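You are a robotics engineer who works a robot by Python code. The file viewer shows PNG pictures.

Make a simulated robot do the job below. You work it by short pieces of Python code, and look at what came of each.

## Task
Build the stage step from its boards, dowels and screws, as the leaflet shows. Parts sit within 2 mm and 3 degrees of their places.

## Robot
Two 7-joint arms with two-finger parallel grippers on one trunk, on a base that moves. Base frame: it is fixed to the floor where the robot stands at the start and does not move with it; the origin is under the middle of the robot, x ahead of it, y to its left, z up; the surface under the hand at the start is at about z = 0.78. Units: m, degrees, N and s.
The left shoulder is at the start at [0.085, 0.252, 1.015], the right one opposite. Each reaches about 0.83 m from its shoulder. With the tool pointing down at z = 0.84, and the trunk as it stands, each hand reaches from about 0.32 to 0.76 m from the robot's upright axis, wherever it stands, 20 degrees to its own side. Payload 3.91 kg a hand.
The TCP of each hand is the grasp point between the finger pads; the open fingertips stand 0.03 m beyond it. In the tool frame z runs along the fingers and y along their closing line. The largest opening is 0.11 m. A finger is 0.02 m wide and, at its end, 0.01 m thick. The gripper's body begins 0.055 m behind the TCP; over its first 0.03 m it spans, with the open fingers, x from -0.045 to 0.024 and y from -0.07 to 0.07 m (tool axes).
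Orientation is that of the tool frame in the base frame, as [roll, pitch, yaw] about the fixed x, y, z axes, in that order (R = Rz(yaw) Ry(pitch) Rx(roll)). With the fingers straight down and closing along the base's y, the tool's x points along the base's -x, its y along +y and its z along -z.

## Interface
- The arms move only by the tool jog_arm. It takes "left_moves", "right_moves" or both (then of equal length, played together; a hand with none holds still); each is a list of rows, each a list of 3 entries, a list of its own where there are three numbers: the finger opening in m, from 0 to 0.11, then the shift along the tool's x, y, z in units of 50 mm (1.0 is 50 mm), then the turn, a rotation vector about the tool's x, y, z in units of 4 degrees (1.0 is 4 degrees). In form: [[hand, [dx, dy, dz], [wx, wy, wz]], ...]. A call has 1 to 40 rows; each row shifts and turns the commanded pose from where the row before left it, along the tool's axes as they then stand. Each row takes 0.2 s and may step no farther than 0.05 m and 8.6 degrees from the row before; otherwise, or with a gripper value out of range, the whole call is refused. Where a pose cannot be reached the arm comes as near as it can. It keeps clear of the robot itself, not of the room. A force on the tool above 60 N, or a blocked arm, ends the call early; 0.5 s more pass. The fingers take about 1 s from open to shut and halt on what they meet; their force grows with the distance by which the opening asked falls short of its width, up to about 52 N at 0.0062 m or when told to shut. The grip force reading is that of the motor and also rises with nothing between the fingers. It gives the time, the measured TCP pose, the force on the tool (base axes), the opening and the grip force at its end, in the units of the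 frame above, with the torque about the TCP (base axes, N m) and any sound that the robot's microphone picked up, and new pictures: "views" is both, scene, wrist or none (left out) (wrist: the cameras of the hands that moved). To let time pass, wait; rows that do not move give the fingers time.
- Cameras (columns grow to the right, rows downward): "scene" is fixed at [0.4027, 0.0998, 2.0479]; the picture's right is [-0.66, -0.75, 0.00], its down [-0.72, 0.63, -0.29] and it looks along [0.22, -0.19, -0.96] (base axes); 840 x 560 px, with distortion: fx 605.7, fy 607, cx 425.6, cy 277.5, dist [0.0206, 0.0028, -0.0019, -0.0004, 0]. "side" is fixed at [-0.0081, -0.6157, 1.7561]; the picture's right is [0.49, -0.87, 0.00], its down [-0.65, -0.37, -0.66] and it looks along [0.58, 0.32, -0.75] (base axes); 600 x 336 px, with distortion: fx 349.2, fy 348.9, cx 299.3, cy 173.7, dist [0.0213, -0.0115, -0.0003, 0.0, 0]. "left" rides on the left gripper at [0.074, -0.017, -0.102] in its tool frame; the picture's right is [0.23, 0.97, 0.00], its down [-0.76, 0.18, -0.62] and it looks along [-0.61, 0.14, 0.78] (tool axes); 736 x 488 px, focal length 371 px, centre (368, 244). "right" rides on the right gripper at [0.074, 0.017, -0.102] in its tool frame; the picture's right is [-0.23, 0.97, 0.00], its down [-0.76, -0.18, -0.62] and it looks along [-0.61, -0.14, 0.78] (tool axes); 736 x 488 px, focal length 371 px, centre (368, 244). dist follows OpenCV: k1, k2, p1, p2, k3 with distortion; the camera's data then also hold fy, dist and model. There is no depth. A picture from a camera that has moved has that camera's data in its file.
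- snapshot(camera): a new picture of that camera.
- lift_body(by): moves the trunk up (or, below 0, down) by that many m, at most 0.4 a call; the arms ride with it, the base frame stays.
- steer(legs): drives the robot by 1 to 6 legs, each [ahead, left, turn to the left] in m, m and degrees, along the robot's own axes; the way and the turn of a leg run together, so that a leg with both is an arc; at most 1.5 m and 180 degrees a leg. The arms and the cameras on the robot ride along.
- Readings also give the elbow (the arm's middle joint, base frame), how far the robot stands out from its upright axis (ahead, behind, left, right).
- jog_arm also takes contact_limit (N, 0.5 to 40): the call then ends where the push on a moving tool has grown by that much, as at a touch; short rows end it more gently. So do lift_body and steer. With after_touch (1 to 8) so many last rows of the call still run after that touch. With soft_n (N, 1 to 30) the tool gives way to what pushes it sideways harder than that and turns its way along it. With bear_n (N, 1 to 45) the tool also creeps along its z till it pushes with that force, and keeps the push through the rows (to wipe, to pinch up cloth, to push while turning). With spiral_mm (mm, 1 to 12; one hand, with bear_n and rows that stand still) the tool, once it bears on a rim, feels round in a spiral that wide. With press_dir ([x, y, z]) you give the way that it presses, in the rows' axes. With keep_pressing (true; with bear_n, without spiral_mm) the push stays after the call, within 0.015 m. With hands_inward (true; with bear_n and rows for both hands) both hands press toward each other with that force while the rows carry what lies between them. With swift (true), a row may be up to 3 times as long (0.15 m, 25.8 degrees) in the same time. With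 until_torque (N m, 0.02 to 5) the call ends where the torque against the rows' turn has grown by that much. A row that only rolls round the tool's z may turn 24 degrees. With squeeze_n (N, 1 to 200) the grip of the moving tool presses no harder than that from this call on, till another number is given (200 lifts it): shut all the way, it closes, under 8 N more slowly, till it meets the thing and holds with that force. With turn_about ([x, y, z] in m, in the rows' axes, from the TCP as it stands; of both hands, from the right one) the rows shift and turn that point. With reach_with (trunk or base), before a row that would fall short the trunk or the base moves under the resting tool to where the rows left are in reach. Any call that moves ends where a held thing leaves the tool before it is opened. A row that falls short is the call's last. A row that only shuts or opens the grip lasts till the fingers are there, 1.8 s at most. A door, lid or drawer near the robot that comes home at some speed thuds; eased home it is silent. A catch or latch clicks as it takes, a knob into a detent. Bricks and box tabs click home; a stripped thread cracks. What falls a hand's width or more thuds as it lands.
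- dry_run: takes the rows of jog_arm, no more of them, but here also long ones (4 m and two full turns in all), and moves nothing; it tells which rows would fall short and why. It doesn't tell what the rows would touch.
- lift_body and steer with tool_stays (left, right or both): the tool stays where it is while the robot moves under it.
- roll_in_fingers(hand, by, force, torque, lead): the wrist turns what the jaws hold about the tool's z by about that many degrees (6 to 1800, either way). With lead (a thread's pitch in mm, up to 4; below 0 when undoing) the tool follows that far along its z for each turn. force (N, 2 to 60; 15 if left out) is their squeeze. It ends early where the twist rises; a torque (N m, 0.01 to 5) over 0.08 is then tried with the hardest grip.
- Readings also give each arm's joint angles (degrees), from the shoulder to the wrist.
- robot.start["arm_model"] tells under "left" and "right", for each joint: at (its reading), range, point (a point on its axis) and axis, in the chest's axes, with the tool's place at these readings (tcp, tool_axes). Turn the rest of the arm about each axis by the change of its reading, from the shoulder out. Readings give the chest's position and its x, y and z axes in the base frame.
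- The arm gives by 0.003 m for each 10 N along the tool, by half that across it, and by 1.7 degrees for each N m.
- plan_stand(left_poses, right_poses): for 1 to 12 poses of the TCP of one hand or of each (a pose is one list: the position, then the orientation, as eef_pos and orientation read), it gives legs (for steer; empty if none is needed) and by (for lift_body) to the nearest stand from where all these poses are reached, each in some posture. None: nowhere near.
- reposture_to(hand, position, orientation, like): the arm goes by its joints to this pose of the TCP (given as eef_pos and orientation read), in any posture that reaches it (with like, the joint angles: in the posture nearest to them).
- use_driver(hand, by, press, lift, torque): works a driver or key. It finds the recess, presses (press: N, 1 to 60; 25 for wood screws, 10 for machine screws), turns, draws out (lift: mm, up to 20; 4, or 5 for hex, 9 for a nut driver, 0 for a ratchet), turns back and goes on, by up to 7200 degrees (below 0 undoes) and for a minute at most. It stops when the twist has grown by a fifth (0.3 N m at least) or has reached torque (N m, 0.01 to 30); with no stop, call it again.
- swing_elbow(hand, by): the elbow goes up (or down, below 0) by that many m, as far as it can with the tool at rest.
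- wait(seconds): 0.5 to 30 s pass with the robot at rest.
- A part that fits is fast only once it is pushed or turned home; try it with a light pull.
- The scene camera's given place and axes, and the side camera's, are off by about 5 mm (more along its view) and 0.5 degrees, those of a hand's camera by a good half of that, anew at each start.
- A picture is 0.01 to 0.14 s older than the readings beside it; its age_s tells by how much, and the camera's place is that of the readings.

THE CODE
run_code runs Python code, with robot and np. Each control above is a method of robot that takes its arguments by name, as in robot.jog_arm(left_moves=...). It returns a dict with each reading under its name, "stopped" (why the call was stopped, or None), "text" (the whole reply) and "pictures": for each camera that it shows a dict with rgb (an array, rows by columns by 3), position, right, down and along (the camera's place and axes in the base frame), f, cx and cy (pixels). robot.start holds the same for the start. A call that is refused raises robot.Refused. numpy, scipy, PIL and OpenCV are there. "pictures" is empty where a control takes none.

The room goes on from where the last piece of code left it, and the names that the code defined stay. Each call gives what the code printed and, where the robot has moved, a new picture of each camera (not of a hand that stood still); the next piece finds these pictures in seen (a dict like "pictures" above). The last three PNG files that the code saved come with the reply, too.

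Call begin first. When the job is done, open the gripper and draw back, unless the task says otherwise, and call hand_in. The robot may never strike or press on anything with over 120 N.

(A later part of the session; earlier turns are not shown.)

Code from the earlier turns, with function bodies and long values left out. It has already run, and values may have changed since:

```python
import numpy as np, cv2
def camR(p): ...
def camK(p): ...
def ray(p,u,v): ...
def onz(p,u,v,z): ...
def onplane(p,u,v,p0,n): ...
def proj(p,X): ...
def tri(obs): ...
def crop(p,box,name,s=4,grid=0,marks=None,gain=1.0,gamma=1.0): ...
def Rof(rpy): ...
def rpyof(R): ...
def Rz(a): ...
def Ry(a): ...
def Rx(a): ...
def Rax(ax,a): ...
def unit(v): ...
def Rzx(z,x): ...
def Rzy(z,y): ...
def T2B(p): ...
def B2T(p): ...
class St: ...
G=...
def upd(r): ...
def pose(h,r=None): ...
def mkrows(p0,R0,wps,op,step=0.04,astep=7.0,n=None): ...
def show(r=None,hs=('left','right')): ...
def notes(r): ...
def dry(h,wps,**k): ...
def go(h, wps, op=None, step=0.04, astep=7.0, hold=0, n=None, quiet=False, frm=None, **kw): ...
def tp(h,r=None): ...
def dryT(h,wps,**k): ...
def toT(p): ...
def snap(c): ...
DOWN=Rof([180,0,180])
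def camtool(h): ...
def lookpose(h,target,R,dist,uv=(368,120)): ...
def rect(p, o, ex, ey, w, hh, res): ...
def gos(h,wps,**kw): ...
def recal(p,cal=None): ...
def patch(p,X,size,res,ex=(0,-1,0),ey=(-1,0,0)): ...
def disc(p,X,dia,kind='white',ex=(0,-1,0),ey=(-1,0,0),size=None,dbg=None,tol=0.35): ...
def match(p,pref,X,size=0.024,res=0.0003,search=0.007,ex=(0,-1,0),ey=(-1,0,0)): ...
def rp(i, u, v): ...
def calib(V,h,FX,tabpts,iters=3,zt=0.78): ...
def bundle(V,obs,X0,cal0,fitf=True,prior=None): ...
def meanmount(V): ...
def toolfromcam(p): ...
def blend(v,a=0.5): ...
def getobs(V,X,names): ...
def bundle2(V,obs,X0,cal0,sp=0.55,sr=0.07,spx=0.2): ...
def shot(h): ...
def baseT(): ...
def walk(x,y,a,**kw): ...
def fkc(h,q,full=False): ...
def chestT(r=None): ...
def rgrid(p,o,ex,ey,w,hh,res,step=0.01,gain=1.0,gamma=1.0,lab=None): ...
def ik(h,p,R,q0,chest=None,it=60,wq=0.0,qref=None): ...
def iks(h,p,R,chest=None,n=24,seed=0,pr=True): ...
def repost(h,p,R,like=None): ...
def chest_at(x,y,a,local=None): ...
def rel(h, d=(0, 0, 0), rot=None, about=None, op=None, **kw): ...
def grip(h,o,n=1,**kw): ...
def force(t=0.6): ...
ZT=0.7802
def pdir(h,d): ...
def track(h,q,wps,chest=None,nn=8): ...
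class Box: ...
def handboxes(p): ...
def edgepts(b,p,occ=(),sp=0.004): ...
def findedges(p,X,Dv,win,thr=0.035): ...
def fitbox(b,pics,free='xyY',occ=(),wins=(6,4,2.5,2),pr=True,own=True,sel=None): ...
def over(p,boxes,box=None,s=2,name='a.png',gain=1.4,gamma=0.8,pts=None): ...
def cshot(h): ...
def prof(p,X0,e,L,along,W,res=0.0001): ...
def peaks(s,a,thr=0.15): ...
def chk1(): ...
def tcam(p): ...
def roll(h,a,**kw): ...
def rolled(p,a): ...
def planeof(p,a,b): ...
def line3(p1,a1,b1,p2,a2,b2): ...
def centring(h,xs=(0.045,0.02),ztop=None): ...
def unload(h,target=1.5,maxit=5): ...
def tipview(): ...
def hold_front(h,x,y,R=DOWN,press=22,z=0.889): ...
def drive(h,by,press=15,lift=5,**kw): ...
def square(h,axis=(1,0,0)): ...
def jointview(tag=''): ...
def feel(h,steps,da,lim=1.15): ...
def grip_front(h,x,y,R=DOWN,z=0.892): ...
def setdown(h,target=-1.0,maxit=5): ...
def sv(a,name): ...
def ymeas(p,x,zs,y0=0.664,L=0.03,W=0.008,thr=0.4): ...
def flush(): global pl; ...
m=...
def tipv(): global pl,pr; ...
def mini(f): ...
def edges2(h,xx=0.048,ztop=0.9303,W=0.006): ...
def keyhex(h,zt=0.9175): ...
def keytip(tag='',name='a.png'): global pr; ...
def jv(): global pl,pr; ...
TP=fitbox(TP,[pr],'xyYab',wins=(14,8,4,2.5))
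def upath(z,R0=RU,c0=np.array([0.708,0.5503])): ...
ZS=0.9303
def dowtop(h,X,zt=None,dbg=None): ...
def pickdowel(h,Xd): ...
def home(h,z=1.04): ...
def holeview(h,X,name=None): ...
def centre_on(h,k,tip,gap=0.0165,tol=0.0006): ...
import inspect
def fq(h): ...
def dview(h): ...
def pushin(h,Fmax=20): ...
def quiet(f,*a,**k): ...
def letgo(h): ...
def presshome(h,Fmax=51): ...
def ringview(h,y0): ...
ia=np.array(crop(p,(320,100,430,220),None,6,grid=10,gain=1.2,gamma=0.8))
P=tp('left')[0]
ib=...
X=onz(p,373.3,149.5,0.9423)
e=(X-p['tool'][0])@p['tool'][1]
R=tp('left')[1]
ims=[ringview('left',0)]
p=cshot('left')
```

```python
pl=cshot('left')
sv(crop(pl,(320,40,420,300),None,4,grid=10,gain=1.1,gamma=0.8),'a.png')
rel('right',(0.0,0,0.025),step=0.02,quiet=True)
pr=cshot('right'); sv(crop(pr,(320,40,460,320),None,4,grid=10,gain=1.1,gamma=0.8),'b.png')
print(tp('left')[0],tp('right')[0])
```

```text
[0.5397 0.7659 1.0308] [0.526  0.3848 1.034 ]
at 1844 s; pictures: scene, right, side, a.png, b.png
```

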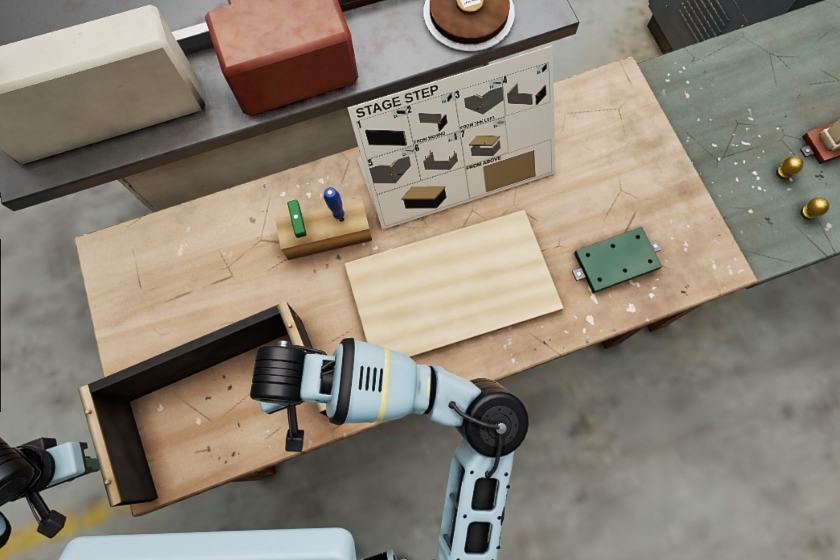

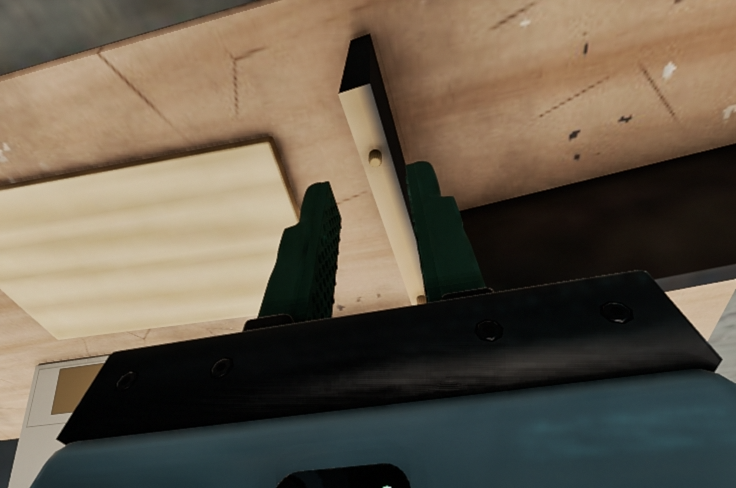

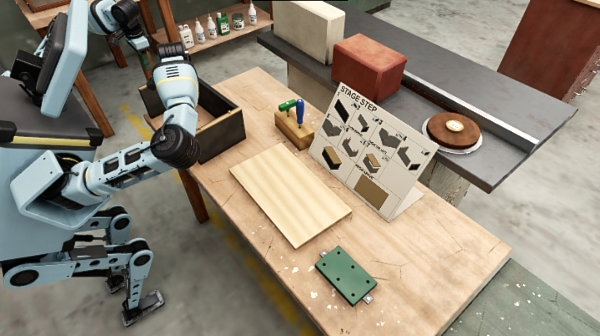

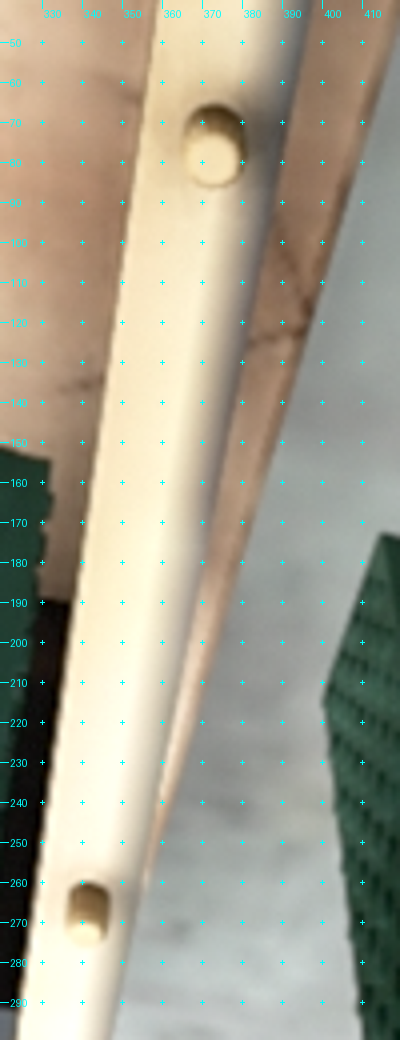

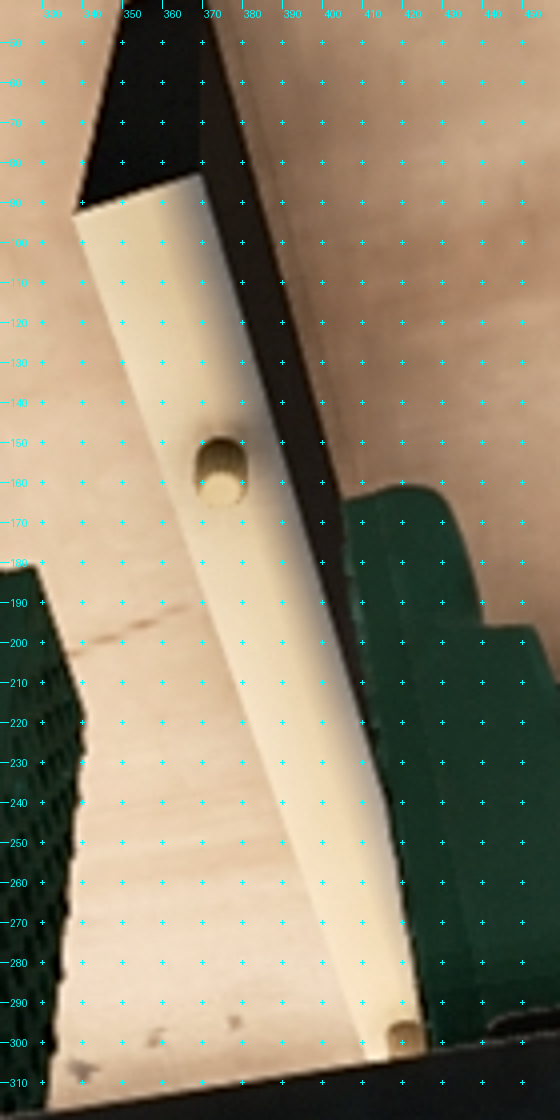

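```python
ZDT=0.9423
LB=onz(pl,372.5,79.3,ZDT); LF=onz(pl,341.3,272.8,ZDT); RB=onz(pr,375,161.7,ZDT); RFb=onz(pr,421,298.5,ZS)
print(LB,LF,RB,RFb)
ang=lambda a,b: np.degrees(np.arctan2(b[1]-a[1],b[0]-a[0]))
print('left',np.linalg.norm(LF-LB),ang(LB,LF),'right',np.linalg.norm((RFb-RB)[:2]),ang(RB,RFb),'back',np.linalg.norm(LB-RB),ang(RB,LB)-90,'front',np.linalg.norm((LF-RFb)[:2]),ang(RFb,LF)-90)
# table left edge in left picture
for uv in [(434,5),(400,118),(356,260)]:
    print(onz(pl,*uv,ZT))
ps=snap('scene')
for uv in [(76,237),(133,515),(128,508),(158,500)]: print(uv,onz(ps,*uv,ZT))
sv(crop(ps,(60,280,360,540),None,4,grid=20),'a.png')
```

```text
[0.5169 0.7622 0.9423] [0.6456 0.7717 0.9423] [0.5434 0.3829 0.9423] [0.6768 0.392  0.9303]
left 0.1290483852194163 4.203291455665365 right 0.13376057948394535 3.9263176759204237 back 0.38024513019302675 3.995519092016096 front 0.38090381173756044 4.704461222152148
[0.4954 0.8075 0.7802]
[0.5888 0.8072 0.7802]
[0.7759 0.8051 0.7802]
(76, 237) [1.0594 0.7991 0.7802]
(133, 515) [0.4482 0.8029 0.7802]
(128, 508) [0.4642 0.8093 0.7802]
(158, 500) [0.4583 0.7519 0.7802]
at 1844 s; pictures: a.png
```

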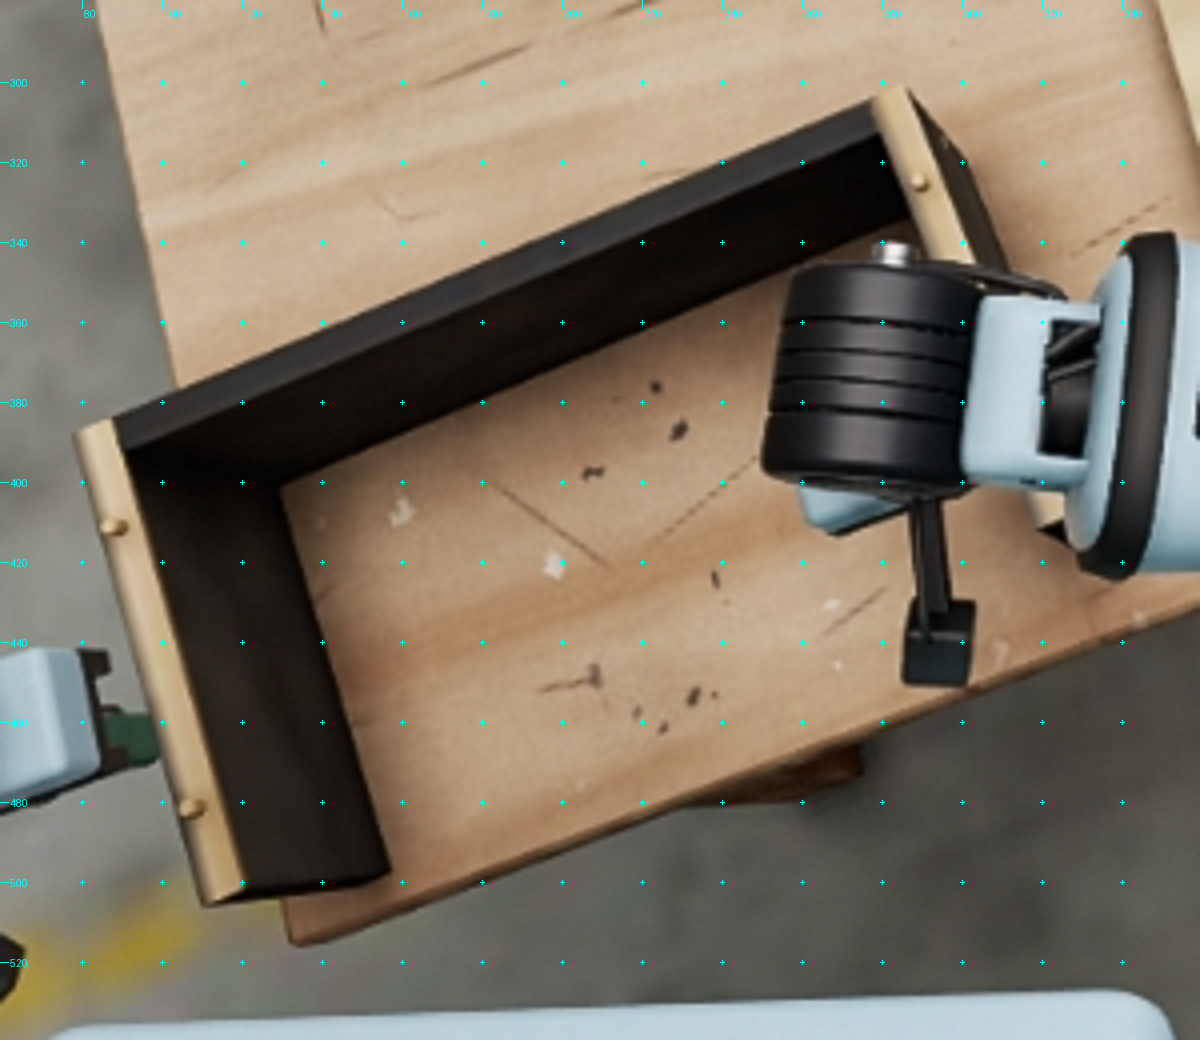

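```python
from scipy.spatial.transform import Rotation as Rot
def rows_from(h,poses,op):
    P,R=tp(h); rows=[]
    for (P2,R2) in poses:
        d=R.T@(P2-P); w=Rot.from_matrix(R.T@R2).as_rotvec(degrees=True)
        rows.append([float(op),[float(x) for x in d/0.05],[float(x) for x in w/4]]); P,R=P2,R2
    return rows
Rf=Rz(4.1)@DOWN
GL=np.array([0.5813,0.767,0]); GR=np.array([0.6087,0.3875,0])
gos('left',[(GL+[0,0,1.0],Rf)],op=0.05,step=0.02,quiet=True)
gos('right',[(GR+[0,0,1.0],Rf)],op=0.05,step=0.02,quiet=True)
def sidey(h):
    p=cshot(h); t=tcam(p); zz=tp(h)[0][2]-ZS
    m=[[x,y,zz] for x in (-0.02,-0.01,0,0.01,0.02) for y in (-0.009,0.009)]
    return np.array(crop(p,(300,70,440,240),None,5,grid=20,gain=1.1,gamma=0.8,marks=proj(t,m)))
sv(np.hstack([sidey('left'),sidey('right')]),'a.png')
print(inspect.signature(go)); print([k for k in vars(G)] if hasattr(G,'__dict__') else G)
```

```text
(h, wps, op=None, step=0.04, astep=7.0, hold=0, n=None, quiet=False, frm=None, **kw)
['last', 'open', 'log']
at 1847 s; pictures: scene, right, left, side, a.png
```

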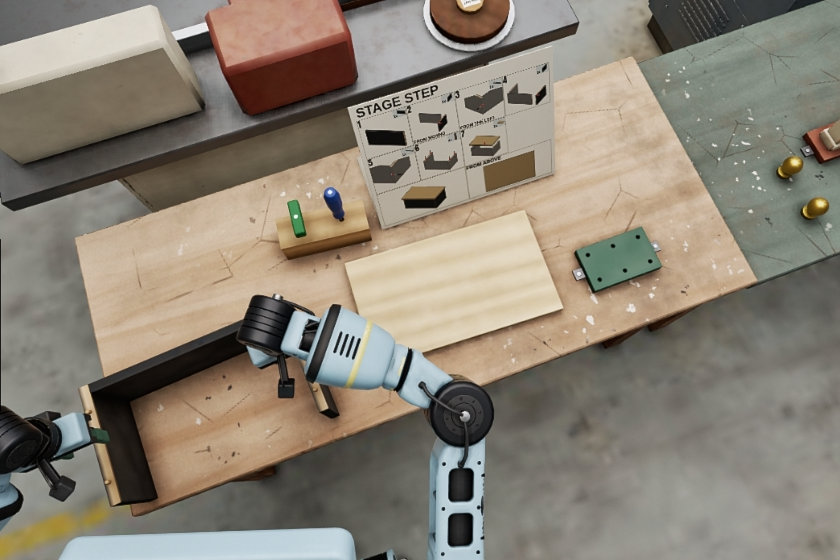

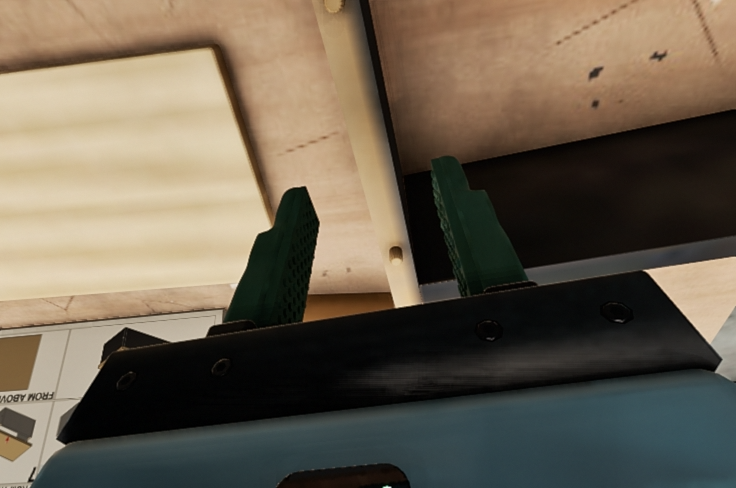

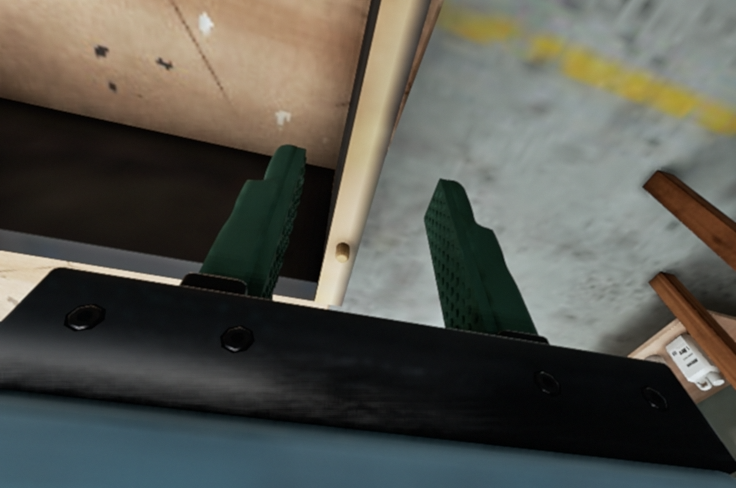

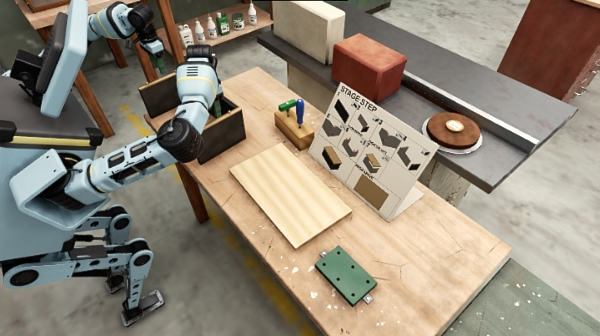

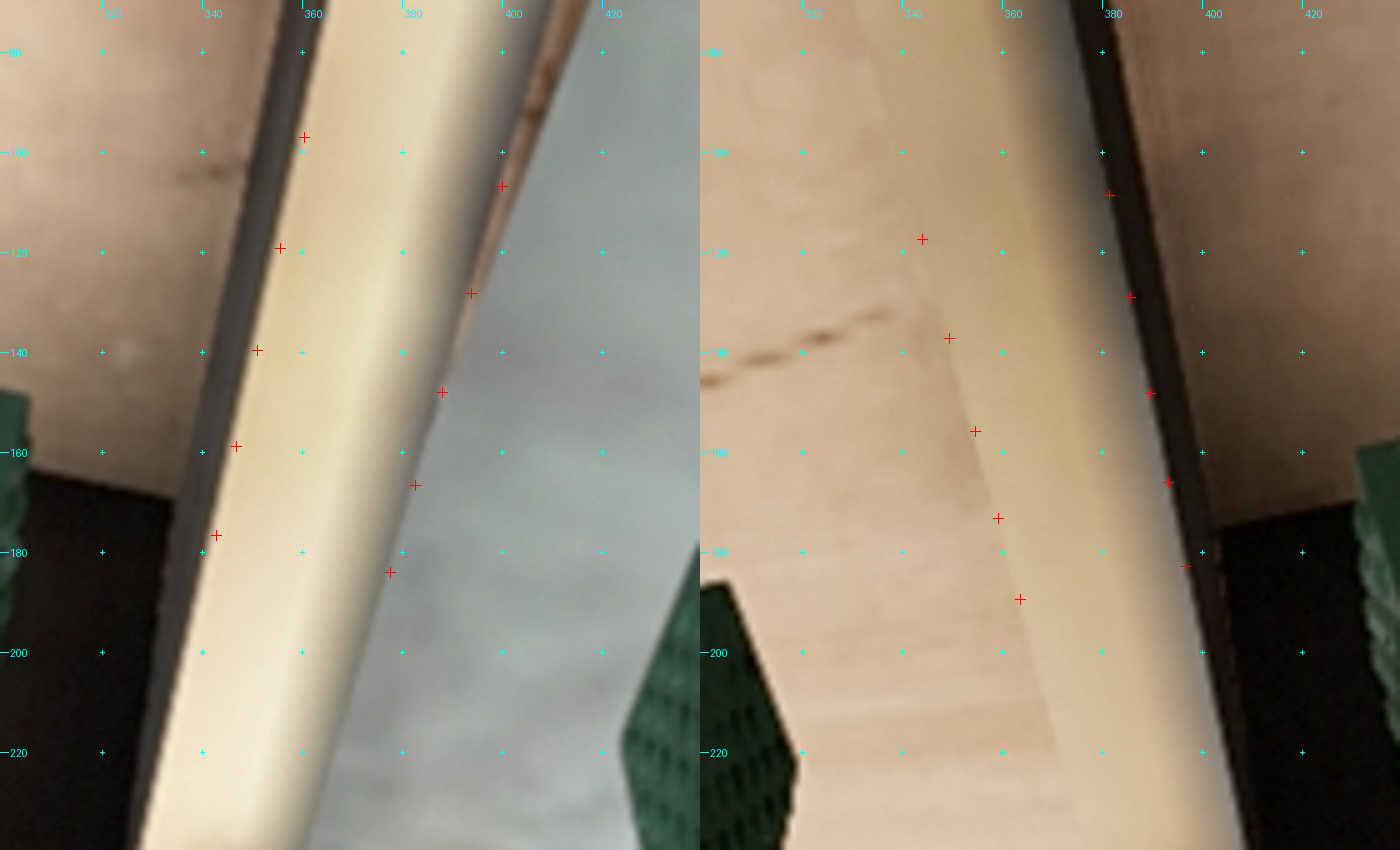

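```python
for h in ('left','right'):
    rel(h,(0,0,-0.035),step=0.02,quiet=True)
    rel(h,(0,0,0.935-tp(h)[0][2]),step=0.005,contact_limit=3,quiet=True); assert not G.last['stopped']
for h in ('left','right'):
    quiet(grip,h,0.024,n=3); grip(h,0.0,n=2,squeeze_n=25)
force()
```

```text
left T [0.5824 0.7679 0.9355] z [ 0.002  0.    -1.   ] y [-0.071  0.997  0.   ] F_T [-0.1  0.1  0.2] M_T [-0.07  0.09 -0.03] w 0.0178 gf 26.4 q [135.2, 40.7, -87.8, 93.8, 98.6, -98.5, 57.8]
  t 1853.7 stopped None base [0.2236, 0.5003, -20.8] trunk [-0.284, 0.231] ['left_mean force: [-0.17, -0.2, -0.07]', 'right_mean force: [0.03, 0.13, -0.3]', "left joints allow a turn about the tool's z of: [230.0, -110.0]", 'stops so far: 1, the hardest at 117 N']
right T [0.6108 0.3873 0.9358] z [ 0.    -0.003 -1.   ] y [-0.068  0.998 -0.003] F_T [-0.6  0.3 -0.2] M_T [-0.03  0.01 -0.01] w 0.0178 gf 26.4 q [135.0, 30.0, -88.2, 84.2, 98.3, -98.0, 51.2]
  t 1855.9 stopped None base [0.2236, 0.5003, -20.8] trunk [-0.284, 0.231] ['left_mean force: [0.09, -0.06, 0.33]', 'right_mean force: [0.4, 0.64, -0.02]', "right joints allow a turn about the tool's z of: [120.0, -220.0]", 'stops so far: 1, the hardest at 117 N']
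left F [ 0.8 -0.4  0.1] M [-0.05  0.22 -0.1 ] right F [-0.2  0.2 -0. ] M [-0.04 -0.15  0.  ]
at 1857 s; pictures: scene, right, left, side
```

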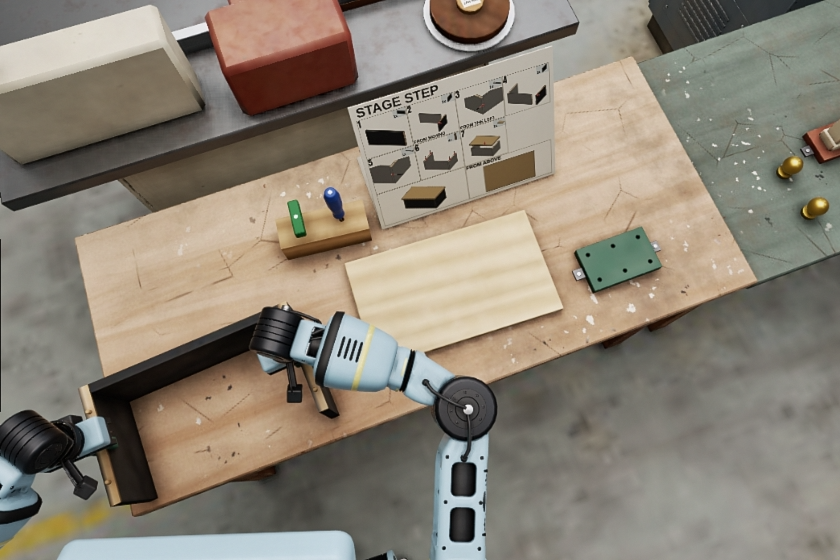

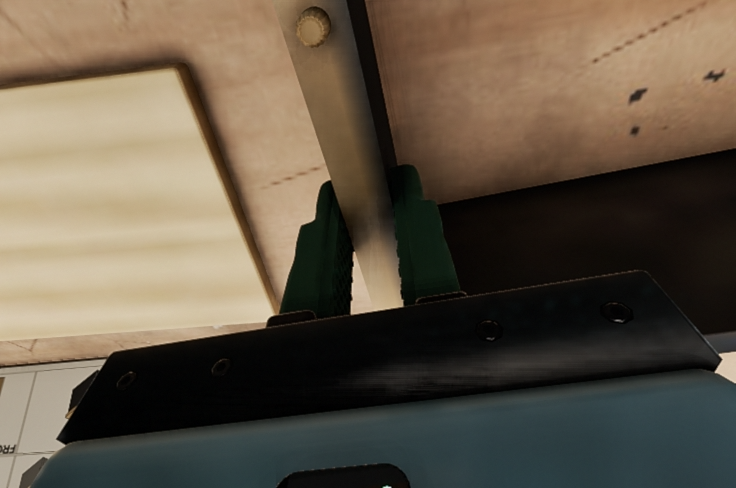

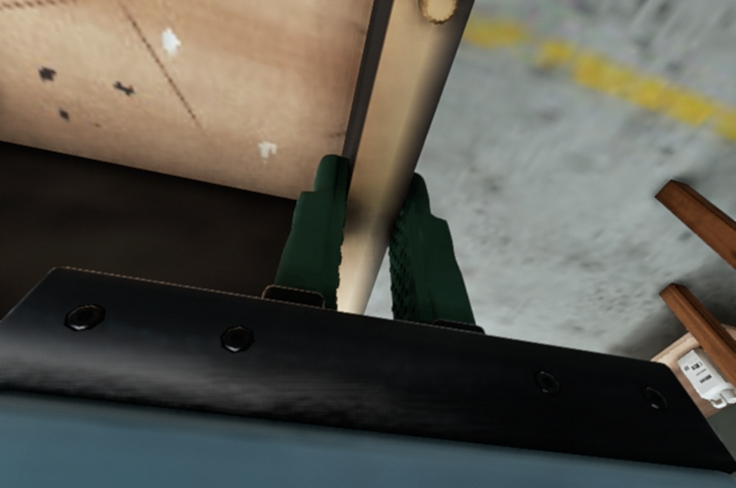

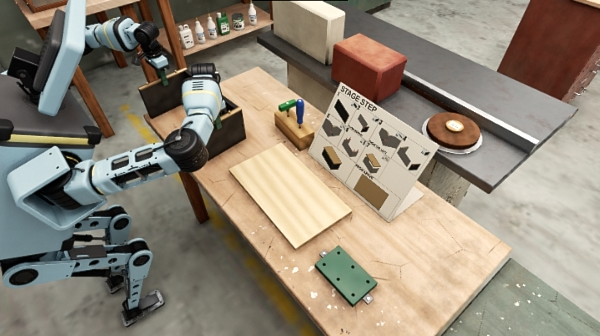

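```python
def both_rigid(shift,deg,n=16,C=None,**kw):
    PL,RL=tp('left'); PR,RR=tp('right'); C=(PL+PR)/2 if C is None else C
    L=[];Rr=[]
    for i in range(1,n+1):
        s=i/n; Q=Rz(deg*s); d=np.array(shift)*s
        L.append((C+Q@(PL-C)+d,Q@RL)); Rr.append((C+Q@(PR-C)+d,Q@RR))
    r=robot.jog_arm(left_moves=rows_from('left',L,0.0),right_moves=rows_from('right',Rr,0.0),**kw)
    G.last=r; print(r['stopped']); return r
r=both_rigid((0.011,-0.0145,0.0005),-2.05,n=10); force()
print(tp('left')[0],tp('right')[0])
r=both_rigid((0.011,-0.0145,0.0),-2.05,n=10); force()
print(tp('left')[0],tp('right')[0])
```

```text
None
left F [-1.5  2.3 -0. ] M [ 0.01 -0.01 -0.13] right F [ 1.6 -0.9 -2. ] M [ 0.06  0.02 -0.08]
[0.6008 0.7537 0.9357] [0.6144 0.3733 0.9367]
None
left F [-2.5 -0.1 -0.5] M [-0.12 -0.06 -0.08] right F [ 0.8  2.2 -0.1] M [ 0.05 -0.02 -0.12]
[0.6195 0.7394 0.9366] [0.6194 0.3578 0.9368]
at 1863 s; pictures: scene, right, left, side
```

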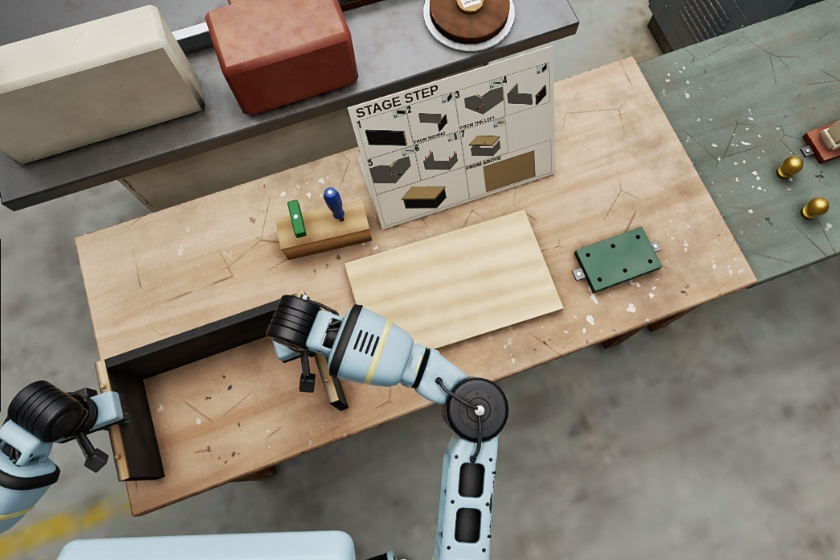

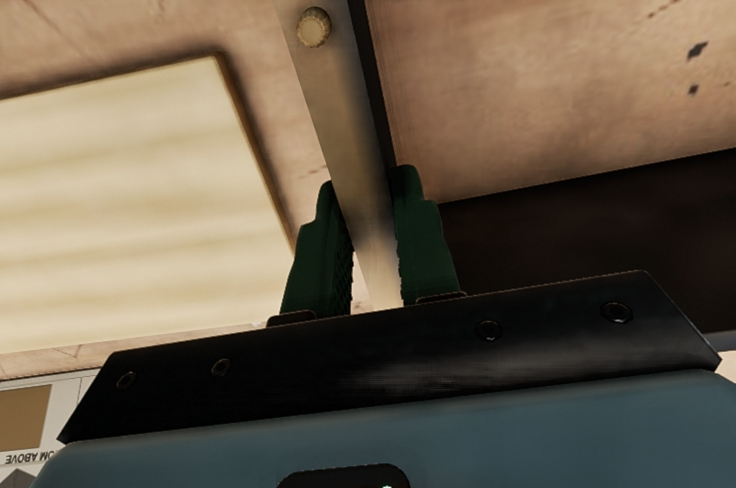

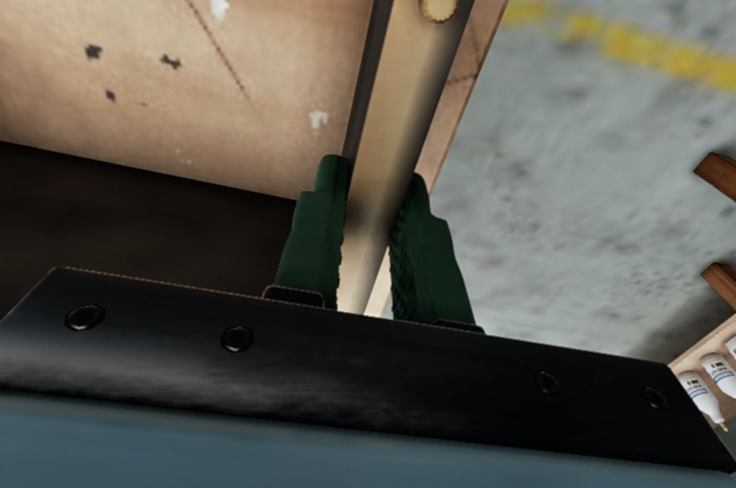

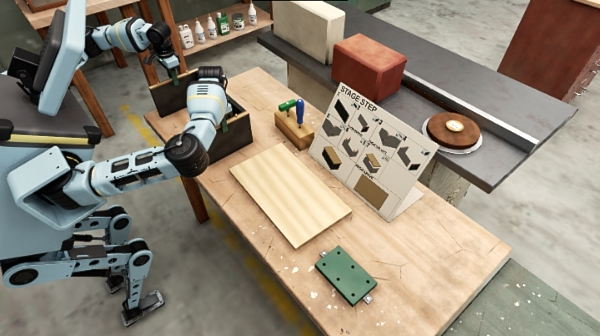

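```python
for h in ('left','right'): quiet(grip,h,0.05,n=4)
for h in ('left','right'): rel(h,(0,0,0.07),step=0.02,quiet=True)
DW={'LB':(0.554,0.739),'LF':(0.684,0.739),'RB':(0.554,0.358),'RF':(0.684,0.358)}
PD={}; ims=[]
for k in ('LB','LF','RB','RF'):
    h='left' if k[0]=='L' else 'right'
    gos(h,[(np.array([DW[k][0],DW[k][1],1.0]),DOWN)],step=0.03,quiet=True)
    quiet(force); PD[k]=cshot(h)
    ims.append(np.array(crop(PD[k],(345,120,395,180),None,7,grid=10,gain=1.1,gamma=0.9)))
sv(np.hstack(ims),'a.png')
```

```text
at 1876 s; pictures: scene, right, left, side, a.png
```

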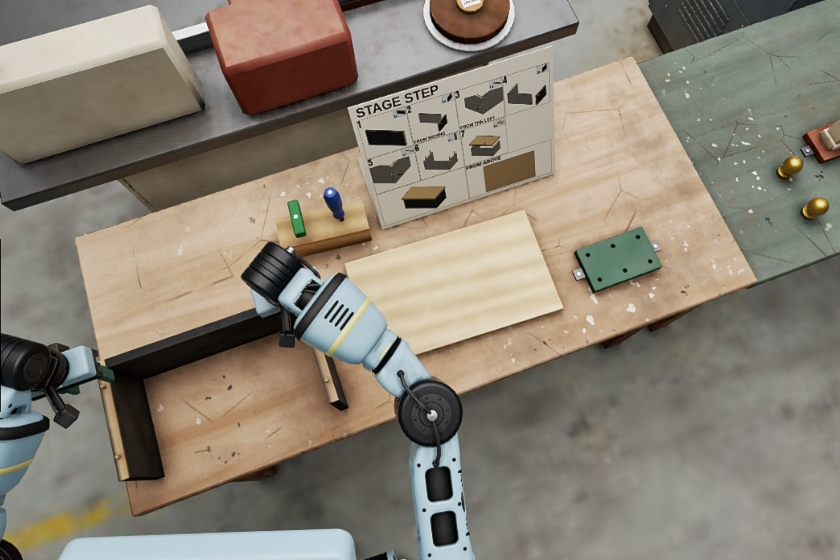

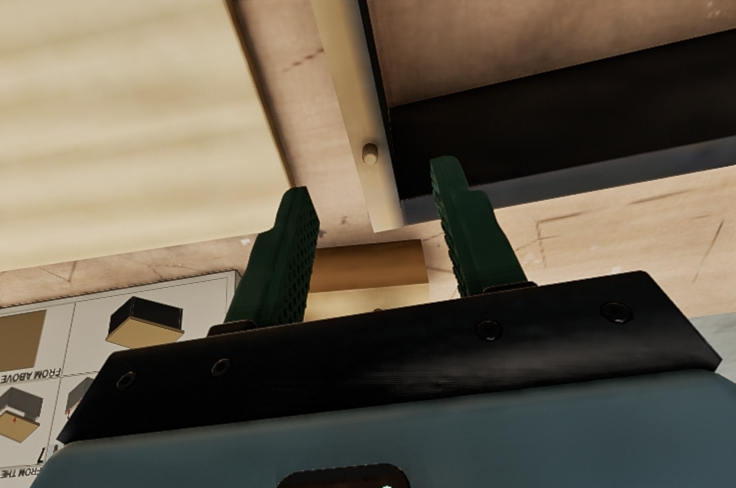

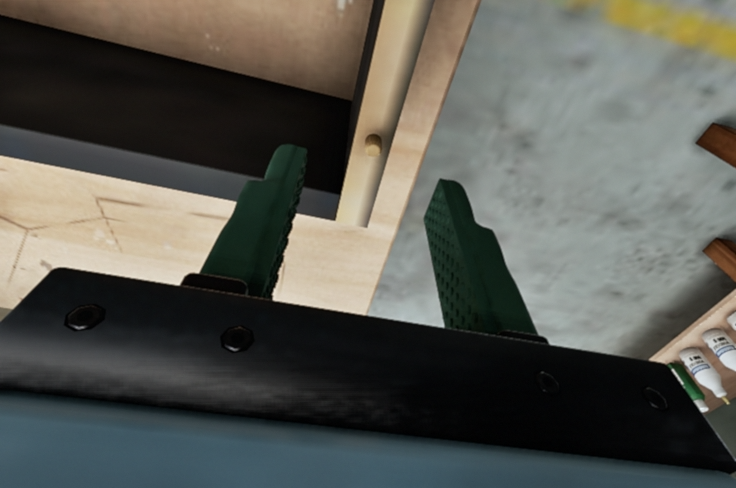

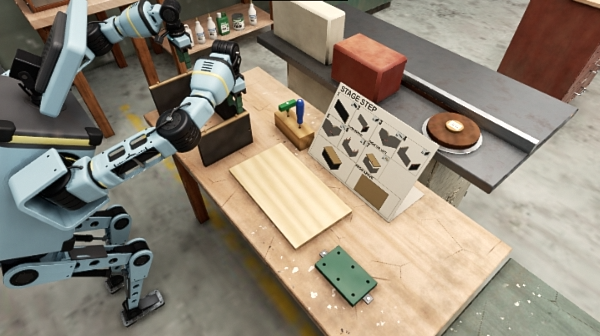

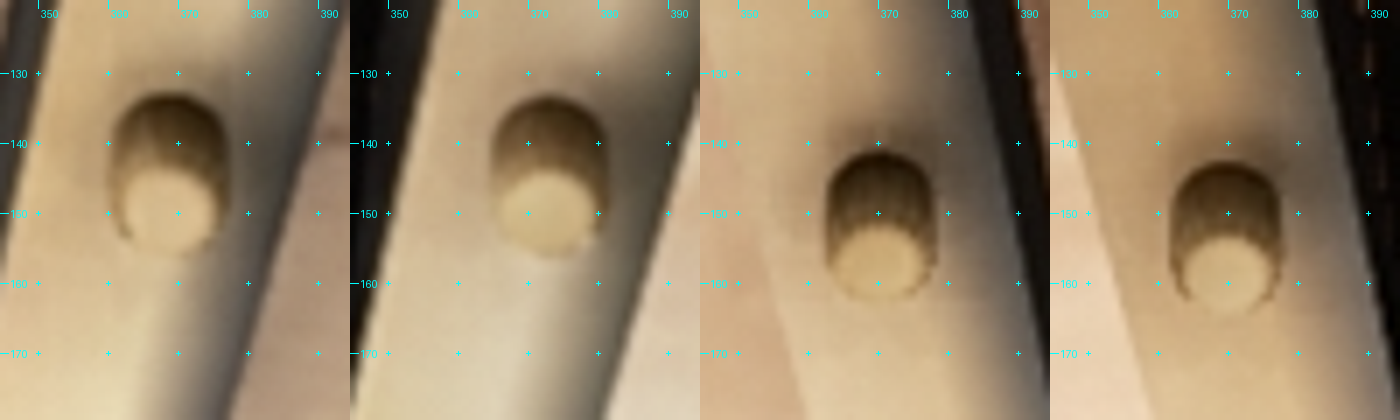

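```python
px={'LB':(368.7,149.8),'LF':(372.8,150.0),'RB':(370.1,157.2),'RF':(369.8,158.6)}
DP={k:onz(PD[k],*px[k],ZDT) for k in px}; print(DP)
print(np.linalg.norm(DP['LF']-DP['LB']),np.linalg.norm(DP['RF']-DP['RB']),np.linalg.norm(DP['LF']-DP['RF']),np.linalg.norm(DP['LB']-DP['RB']))
print(ang(DP['LB'],DP['LF']),ang(DP['RB'],DP['RF']),ang(DP['RB'],DP['LB'])-90,ang(DP['RF'],DP['LF'])-90)
home('left'); home('right')
walk(0.06,0.06,0); print(baseT())
print(TP.__dict__ if hasattr(TP,'__dict__') else TP)
```

```text
{'LB': array([0.5523, 0.739 , 0.9423]), 'LF': array([0.6821, 0.7386, 0.9423]), 'RB': array([0.5525, 0.3568, 0.9423]), 'RF': array([0.6823, 0.3571, 0.9423])}
0.1298798396533572 0.12974604032617634 0.38150984446014524 0.38220603283605953
-0.17522122066644166 0.13200258618384966 0.04140264226627721 0.021423487270666897
base [0.0668 0.066  0.8   ] None ['stops so far: 1, the hardest at 117 N']
[0.0668 0.066  0.8   ]
{'d': array([0.2343, 0.4173, 0.018 ]), 'c': array([0.6787, 0.0582, 0.7892]), 'R': array([[ 0.9989,  0.0475,  0.    ],
       [-0.0475,  0.9989,  0.    ],
       [ 0.    ,  0.    ,  1.    ]])}
at 1885 s; pictures: scene, right, left, side
```

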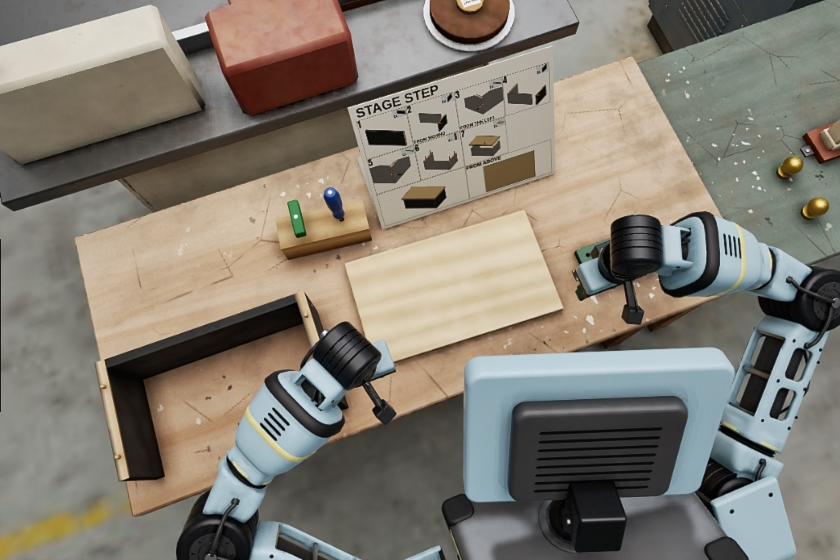

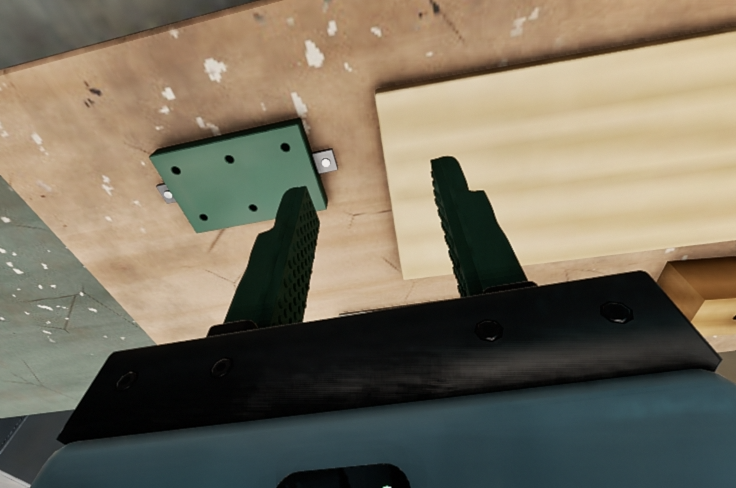

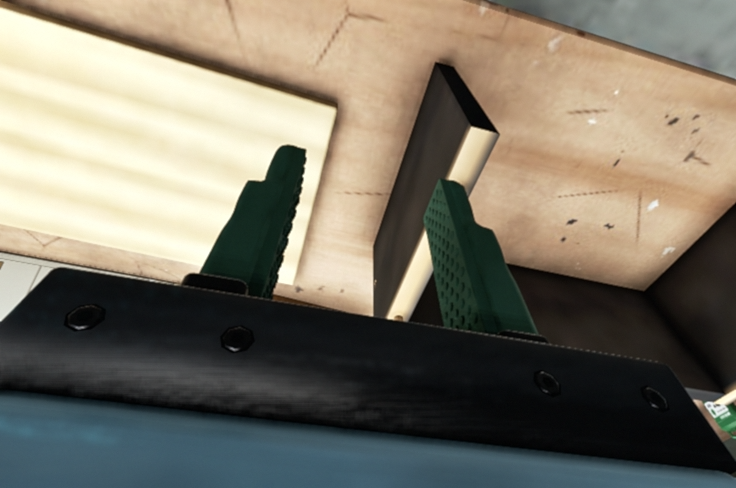

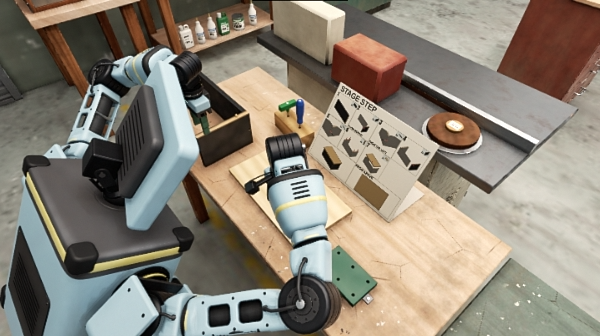

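```python
zt=ZT+0.018
gos('right',[(np.array([0.60,-0.03,0.96]),DOWN),(np.array([0.705,0.057,0.88]),DOWN),(np.array([0.705,0.057,zt+0.042]),DOWN)],op=0.09,step=0.03,quiet=True)
rel('right',(0,0,-0.018),step=0.003,contact_limit=3,quiet=True); print(G.last['stopped'],tp('right')[0])
rel('right',(-0.08,0,0),step=0.006,bear_n=13); 
ps=snap('scene')
```

```text
stopped in row 6 (right hand): the force on the tool changed by as much as was asked; the commanded pose now lies on the row's line, as far along as the tool got [0.7046 0.0569 0.8284]
right T [0.6275 0.0561 0.8275] z [ 0.012  0.    -1.   ] y [-0.005  1.    -0.   ] F_T [ 5.2  0.1 10.6] M_T [-0.13 -0.04  0.01] w 0.0899 gf 0.2 q [128.5, 11.3, -95.5, 78.9, 94.0, -85.9, 67.8]
  t 1893.0 stopped None base [0.0859, 0.0376, -20.2] trunk [-0.278, 0.237] ["right joints allow a turn about the tool's z of: [100.0, -240.0]", 'stops so far: 1, the hardest at 117 N']
at 1893 s; pictures: scene, right, side
```

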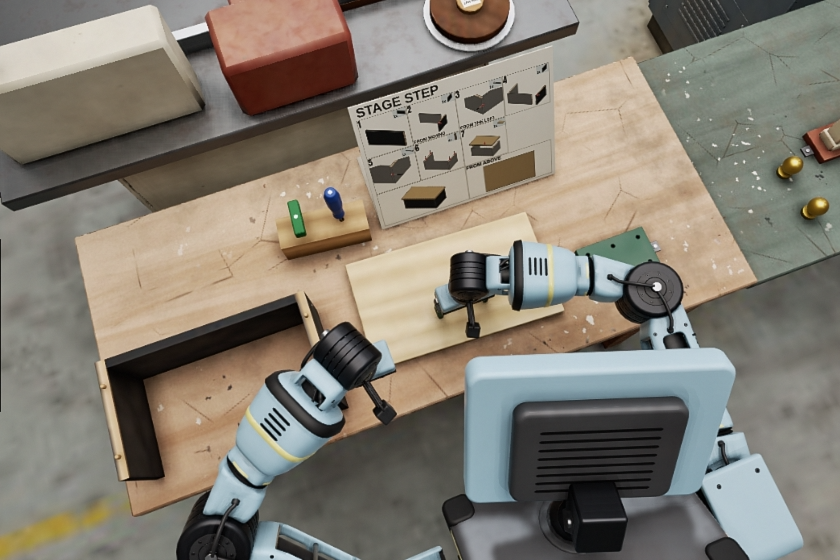

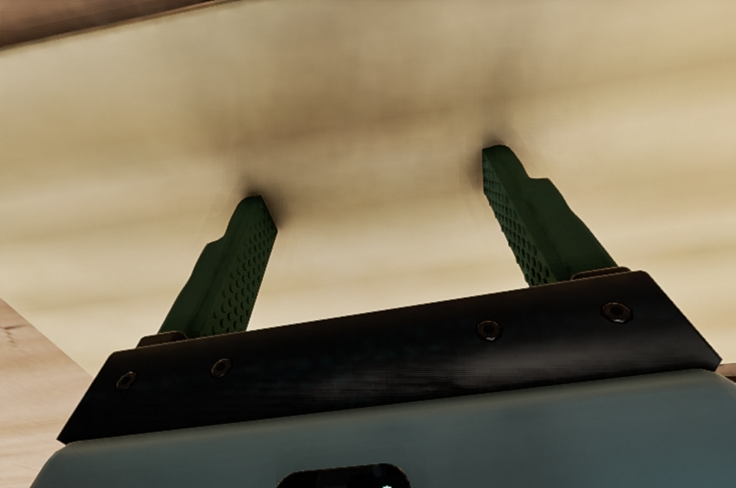

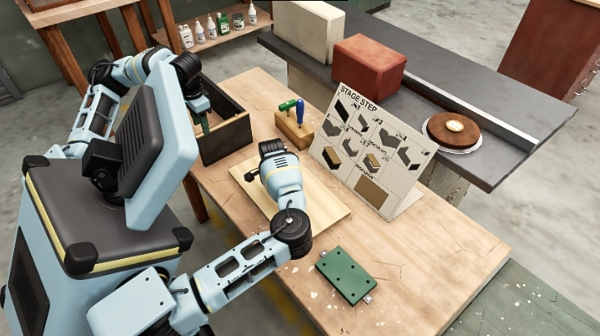

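```python
rel('right',(0,0,0.05),step=0.02,quiet=True)
ps=snap('scene'); pd_=snap('side')
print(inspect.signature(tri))
for a,b in [((349,107),(337,82)),((553,47),(437,145)),((383,228),(309,150)),((555,174),(388,219))]:
    try: print(tri([(ps,*a),(pd_,*b)]))
    except Exception as ex:
        print('err',ex); break
for uv in [(347,264),(527,212),(564,313)]: print(onz(ps,*uv,zt))
```

```text
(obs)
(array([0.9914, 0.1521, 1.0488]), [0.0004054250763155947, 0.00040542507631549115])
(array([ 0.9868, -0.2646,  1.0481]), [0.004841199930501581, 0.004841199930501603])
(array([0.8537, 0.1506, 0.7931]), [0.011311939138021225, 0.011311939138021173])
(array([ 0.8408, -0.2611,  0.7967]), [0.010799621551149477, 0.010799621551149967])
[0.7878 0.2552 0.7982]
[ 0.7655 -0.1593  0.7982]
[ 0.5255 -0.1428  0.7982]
at 1894 s; pictures: scene, right, side
```

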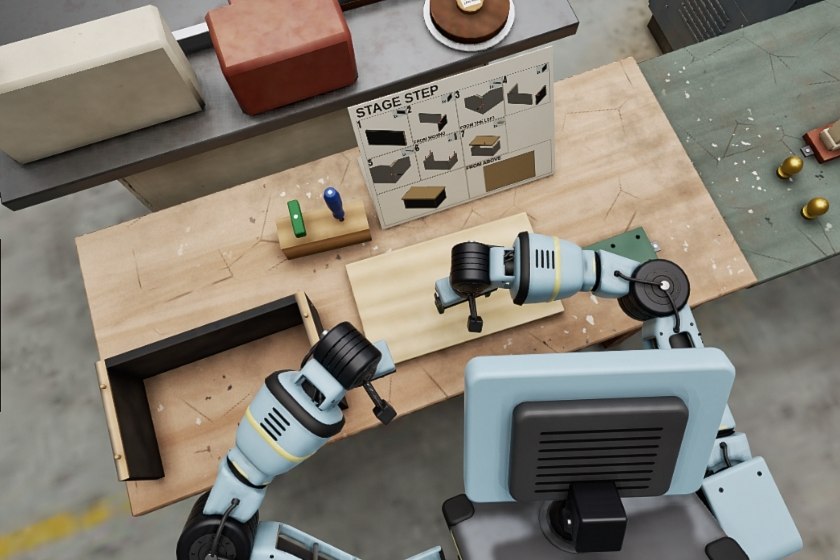

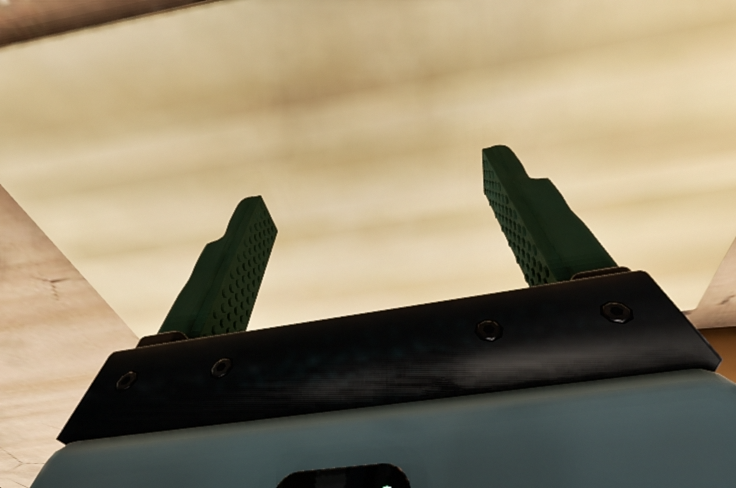

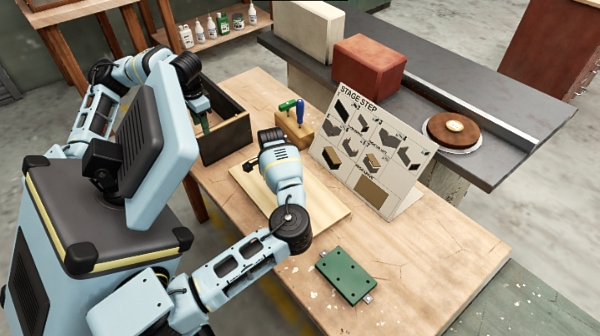

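```python
Rt=Ry(-8)@DOWN
gos('right',[(np.array([0.806,0.056,0.865]),Rt)],op=0.10,step=0.03,quiet=True)
p=cshot('right')
m=[[0.793,y,zt] for y in (-0.02,0.02,0.06,0.10,0.14)]
sv(crop(p,(150,60,600,300),None,2,grid=50,marks=proj(p,m)),'a.png'); print(tp('right')[0])
```

```text
NOT RUN: right hand would fall short: row 2 (row 2: the arm is stretched; short by 0.042 m and 2.0 degrees; no clear posture reaches the last pose from here; it does with the base 0.1 m ahead and 0.0 to the left; it does with the tool turned by [12.0, -27.0, 3.0] degrees about the base axes; with reach_with the robot looks for a place from which the rows are in reach)
Traceback (most recent call last):
  File "code213", line 2, in <module>
    gos('right',[(np.array([0.806,0.056,0.865]),Rt)],op=0.10,step=0.03,quiet=True)
    ~~~^^^^^^^^^^^^^^^^^^^^^^^^^^^^^^^^^^^^^^^^^^^^^^^^^^^^^^^^^^^^^^^^^^^^^^^^^^^
  File "code6", line 5, in gos
    print('NOT RUN:',t); raise RuntimeError('reach')
                         ^^^^^^^^^^^^^^^^^^^^^^^^^^^
RuntimeError: reach
at 1894 s; pictures: scene, side
```

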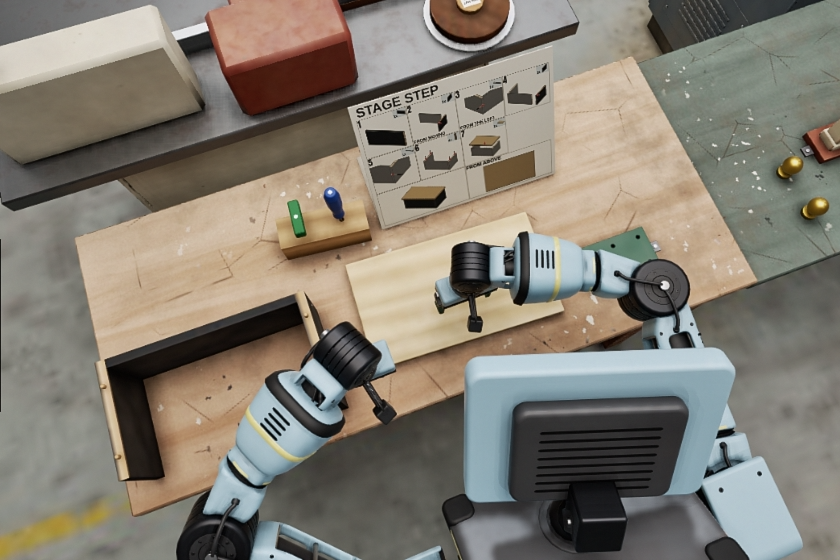

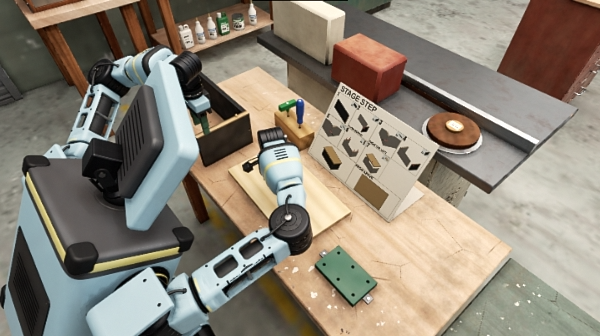

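```python
home('right')
walk(0.10,0.22,0)
gos('right',[(np.array([0.70,0.056,0.93]),Rt),(np.array([0.806,0.056,0.865]),Rt)],op=0.10,step=0.03,quiet=True)
p=cshot('right')
m=[[0.793,y,zt] for y in (-0.02,0.02,0.06,0.10,0.14)]
sv(crop(p,(150,60,600,300),None,2,grid=50,marks=proj(p,m)),'a.png'); print(tp('right')[0])
```

```text
base [ 0.0959  0.223  -0.4   ] None ['stops so far: 1, the hardest at 117 N']
[0.8052 0.0544 0.8648]
at 1902 s; pictures: scene, right, left, side, a.png
```

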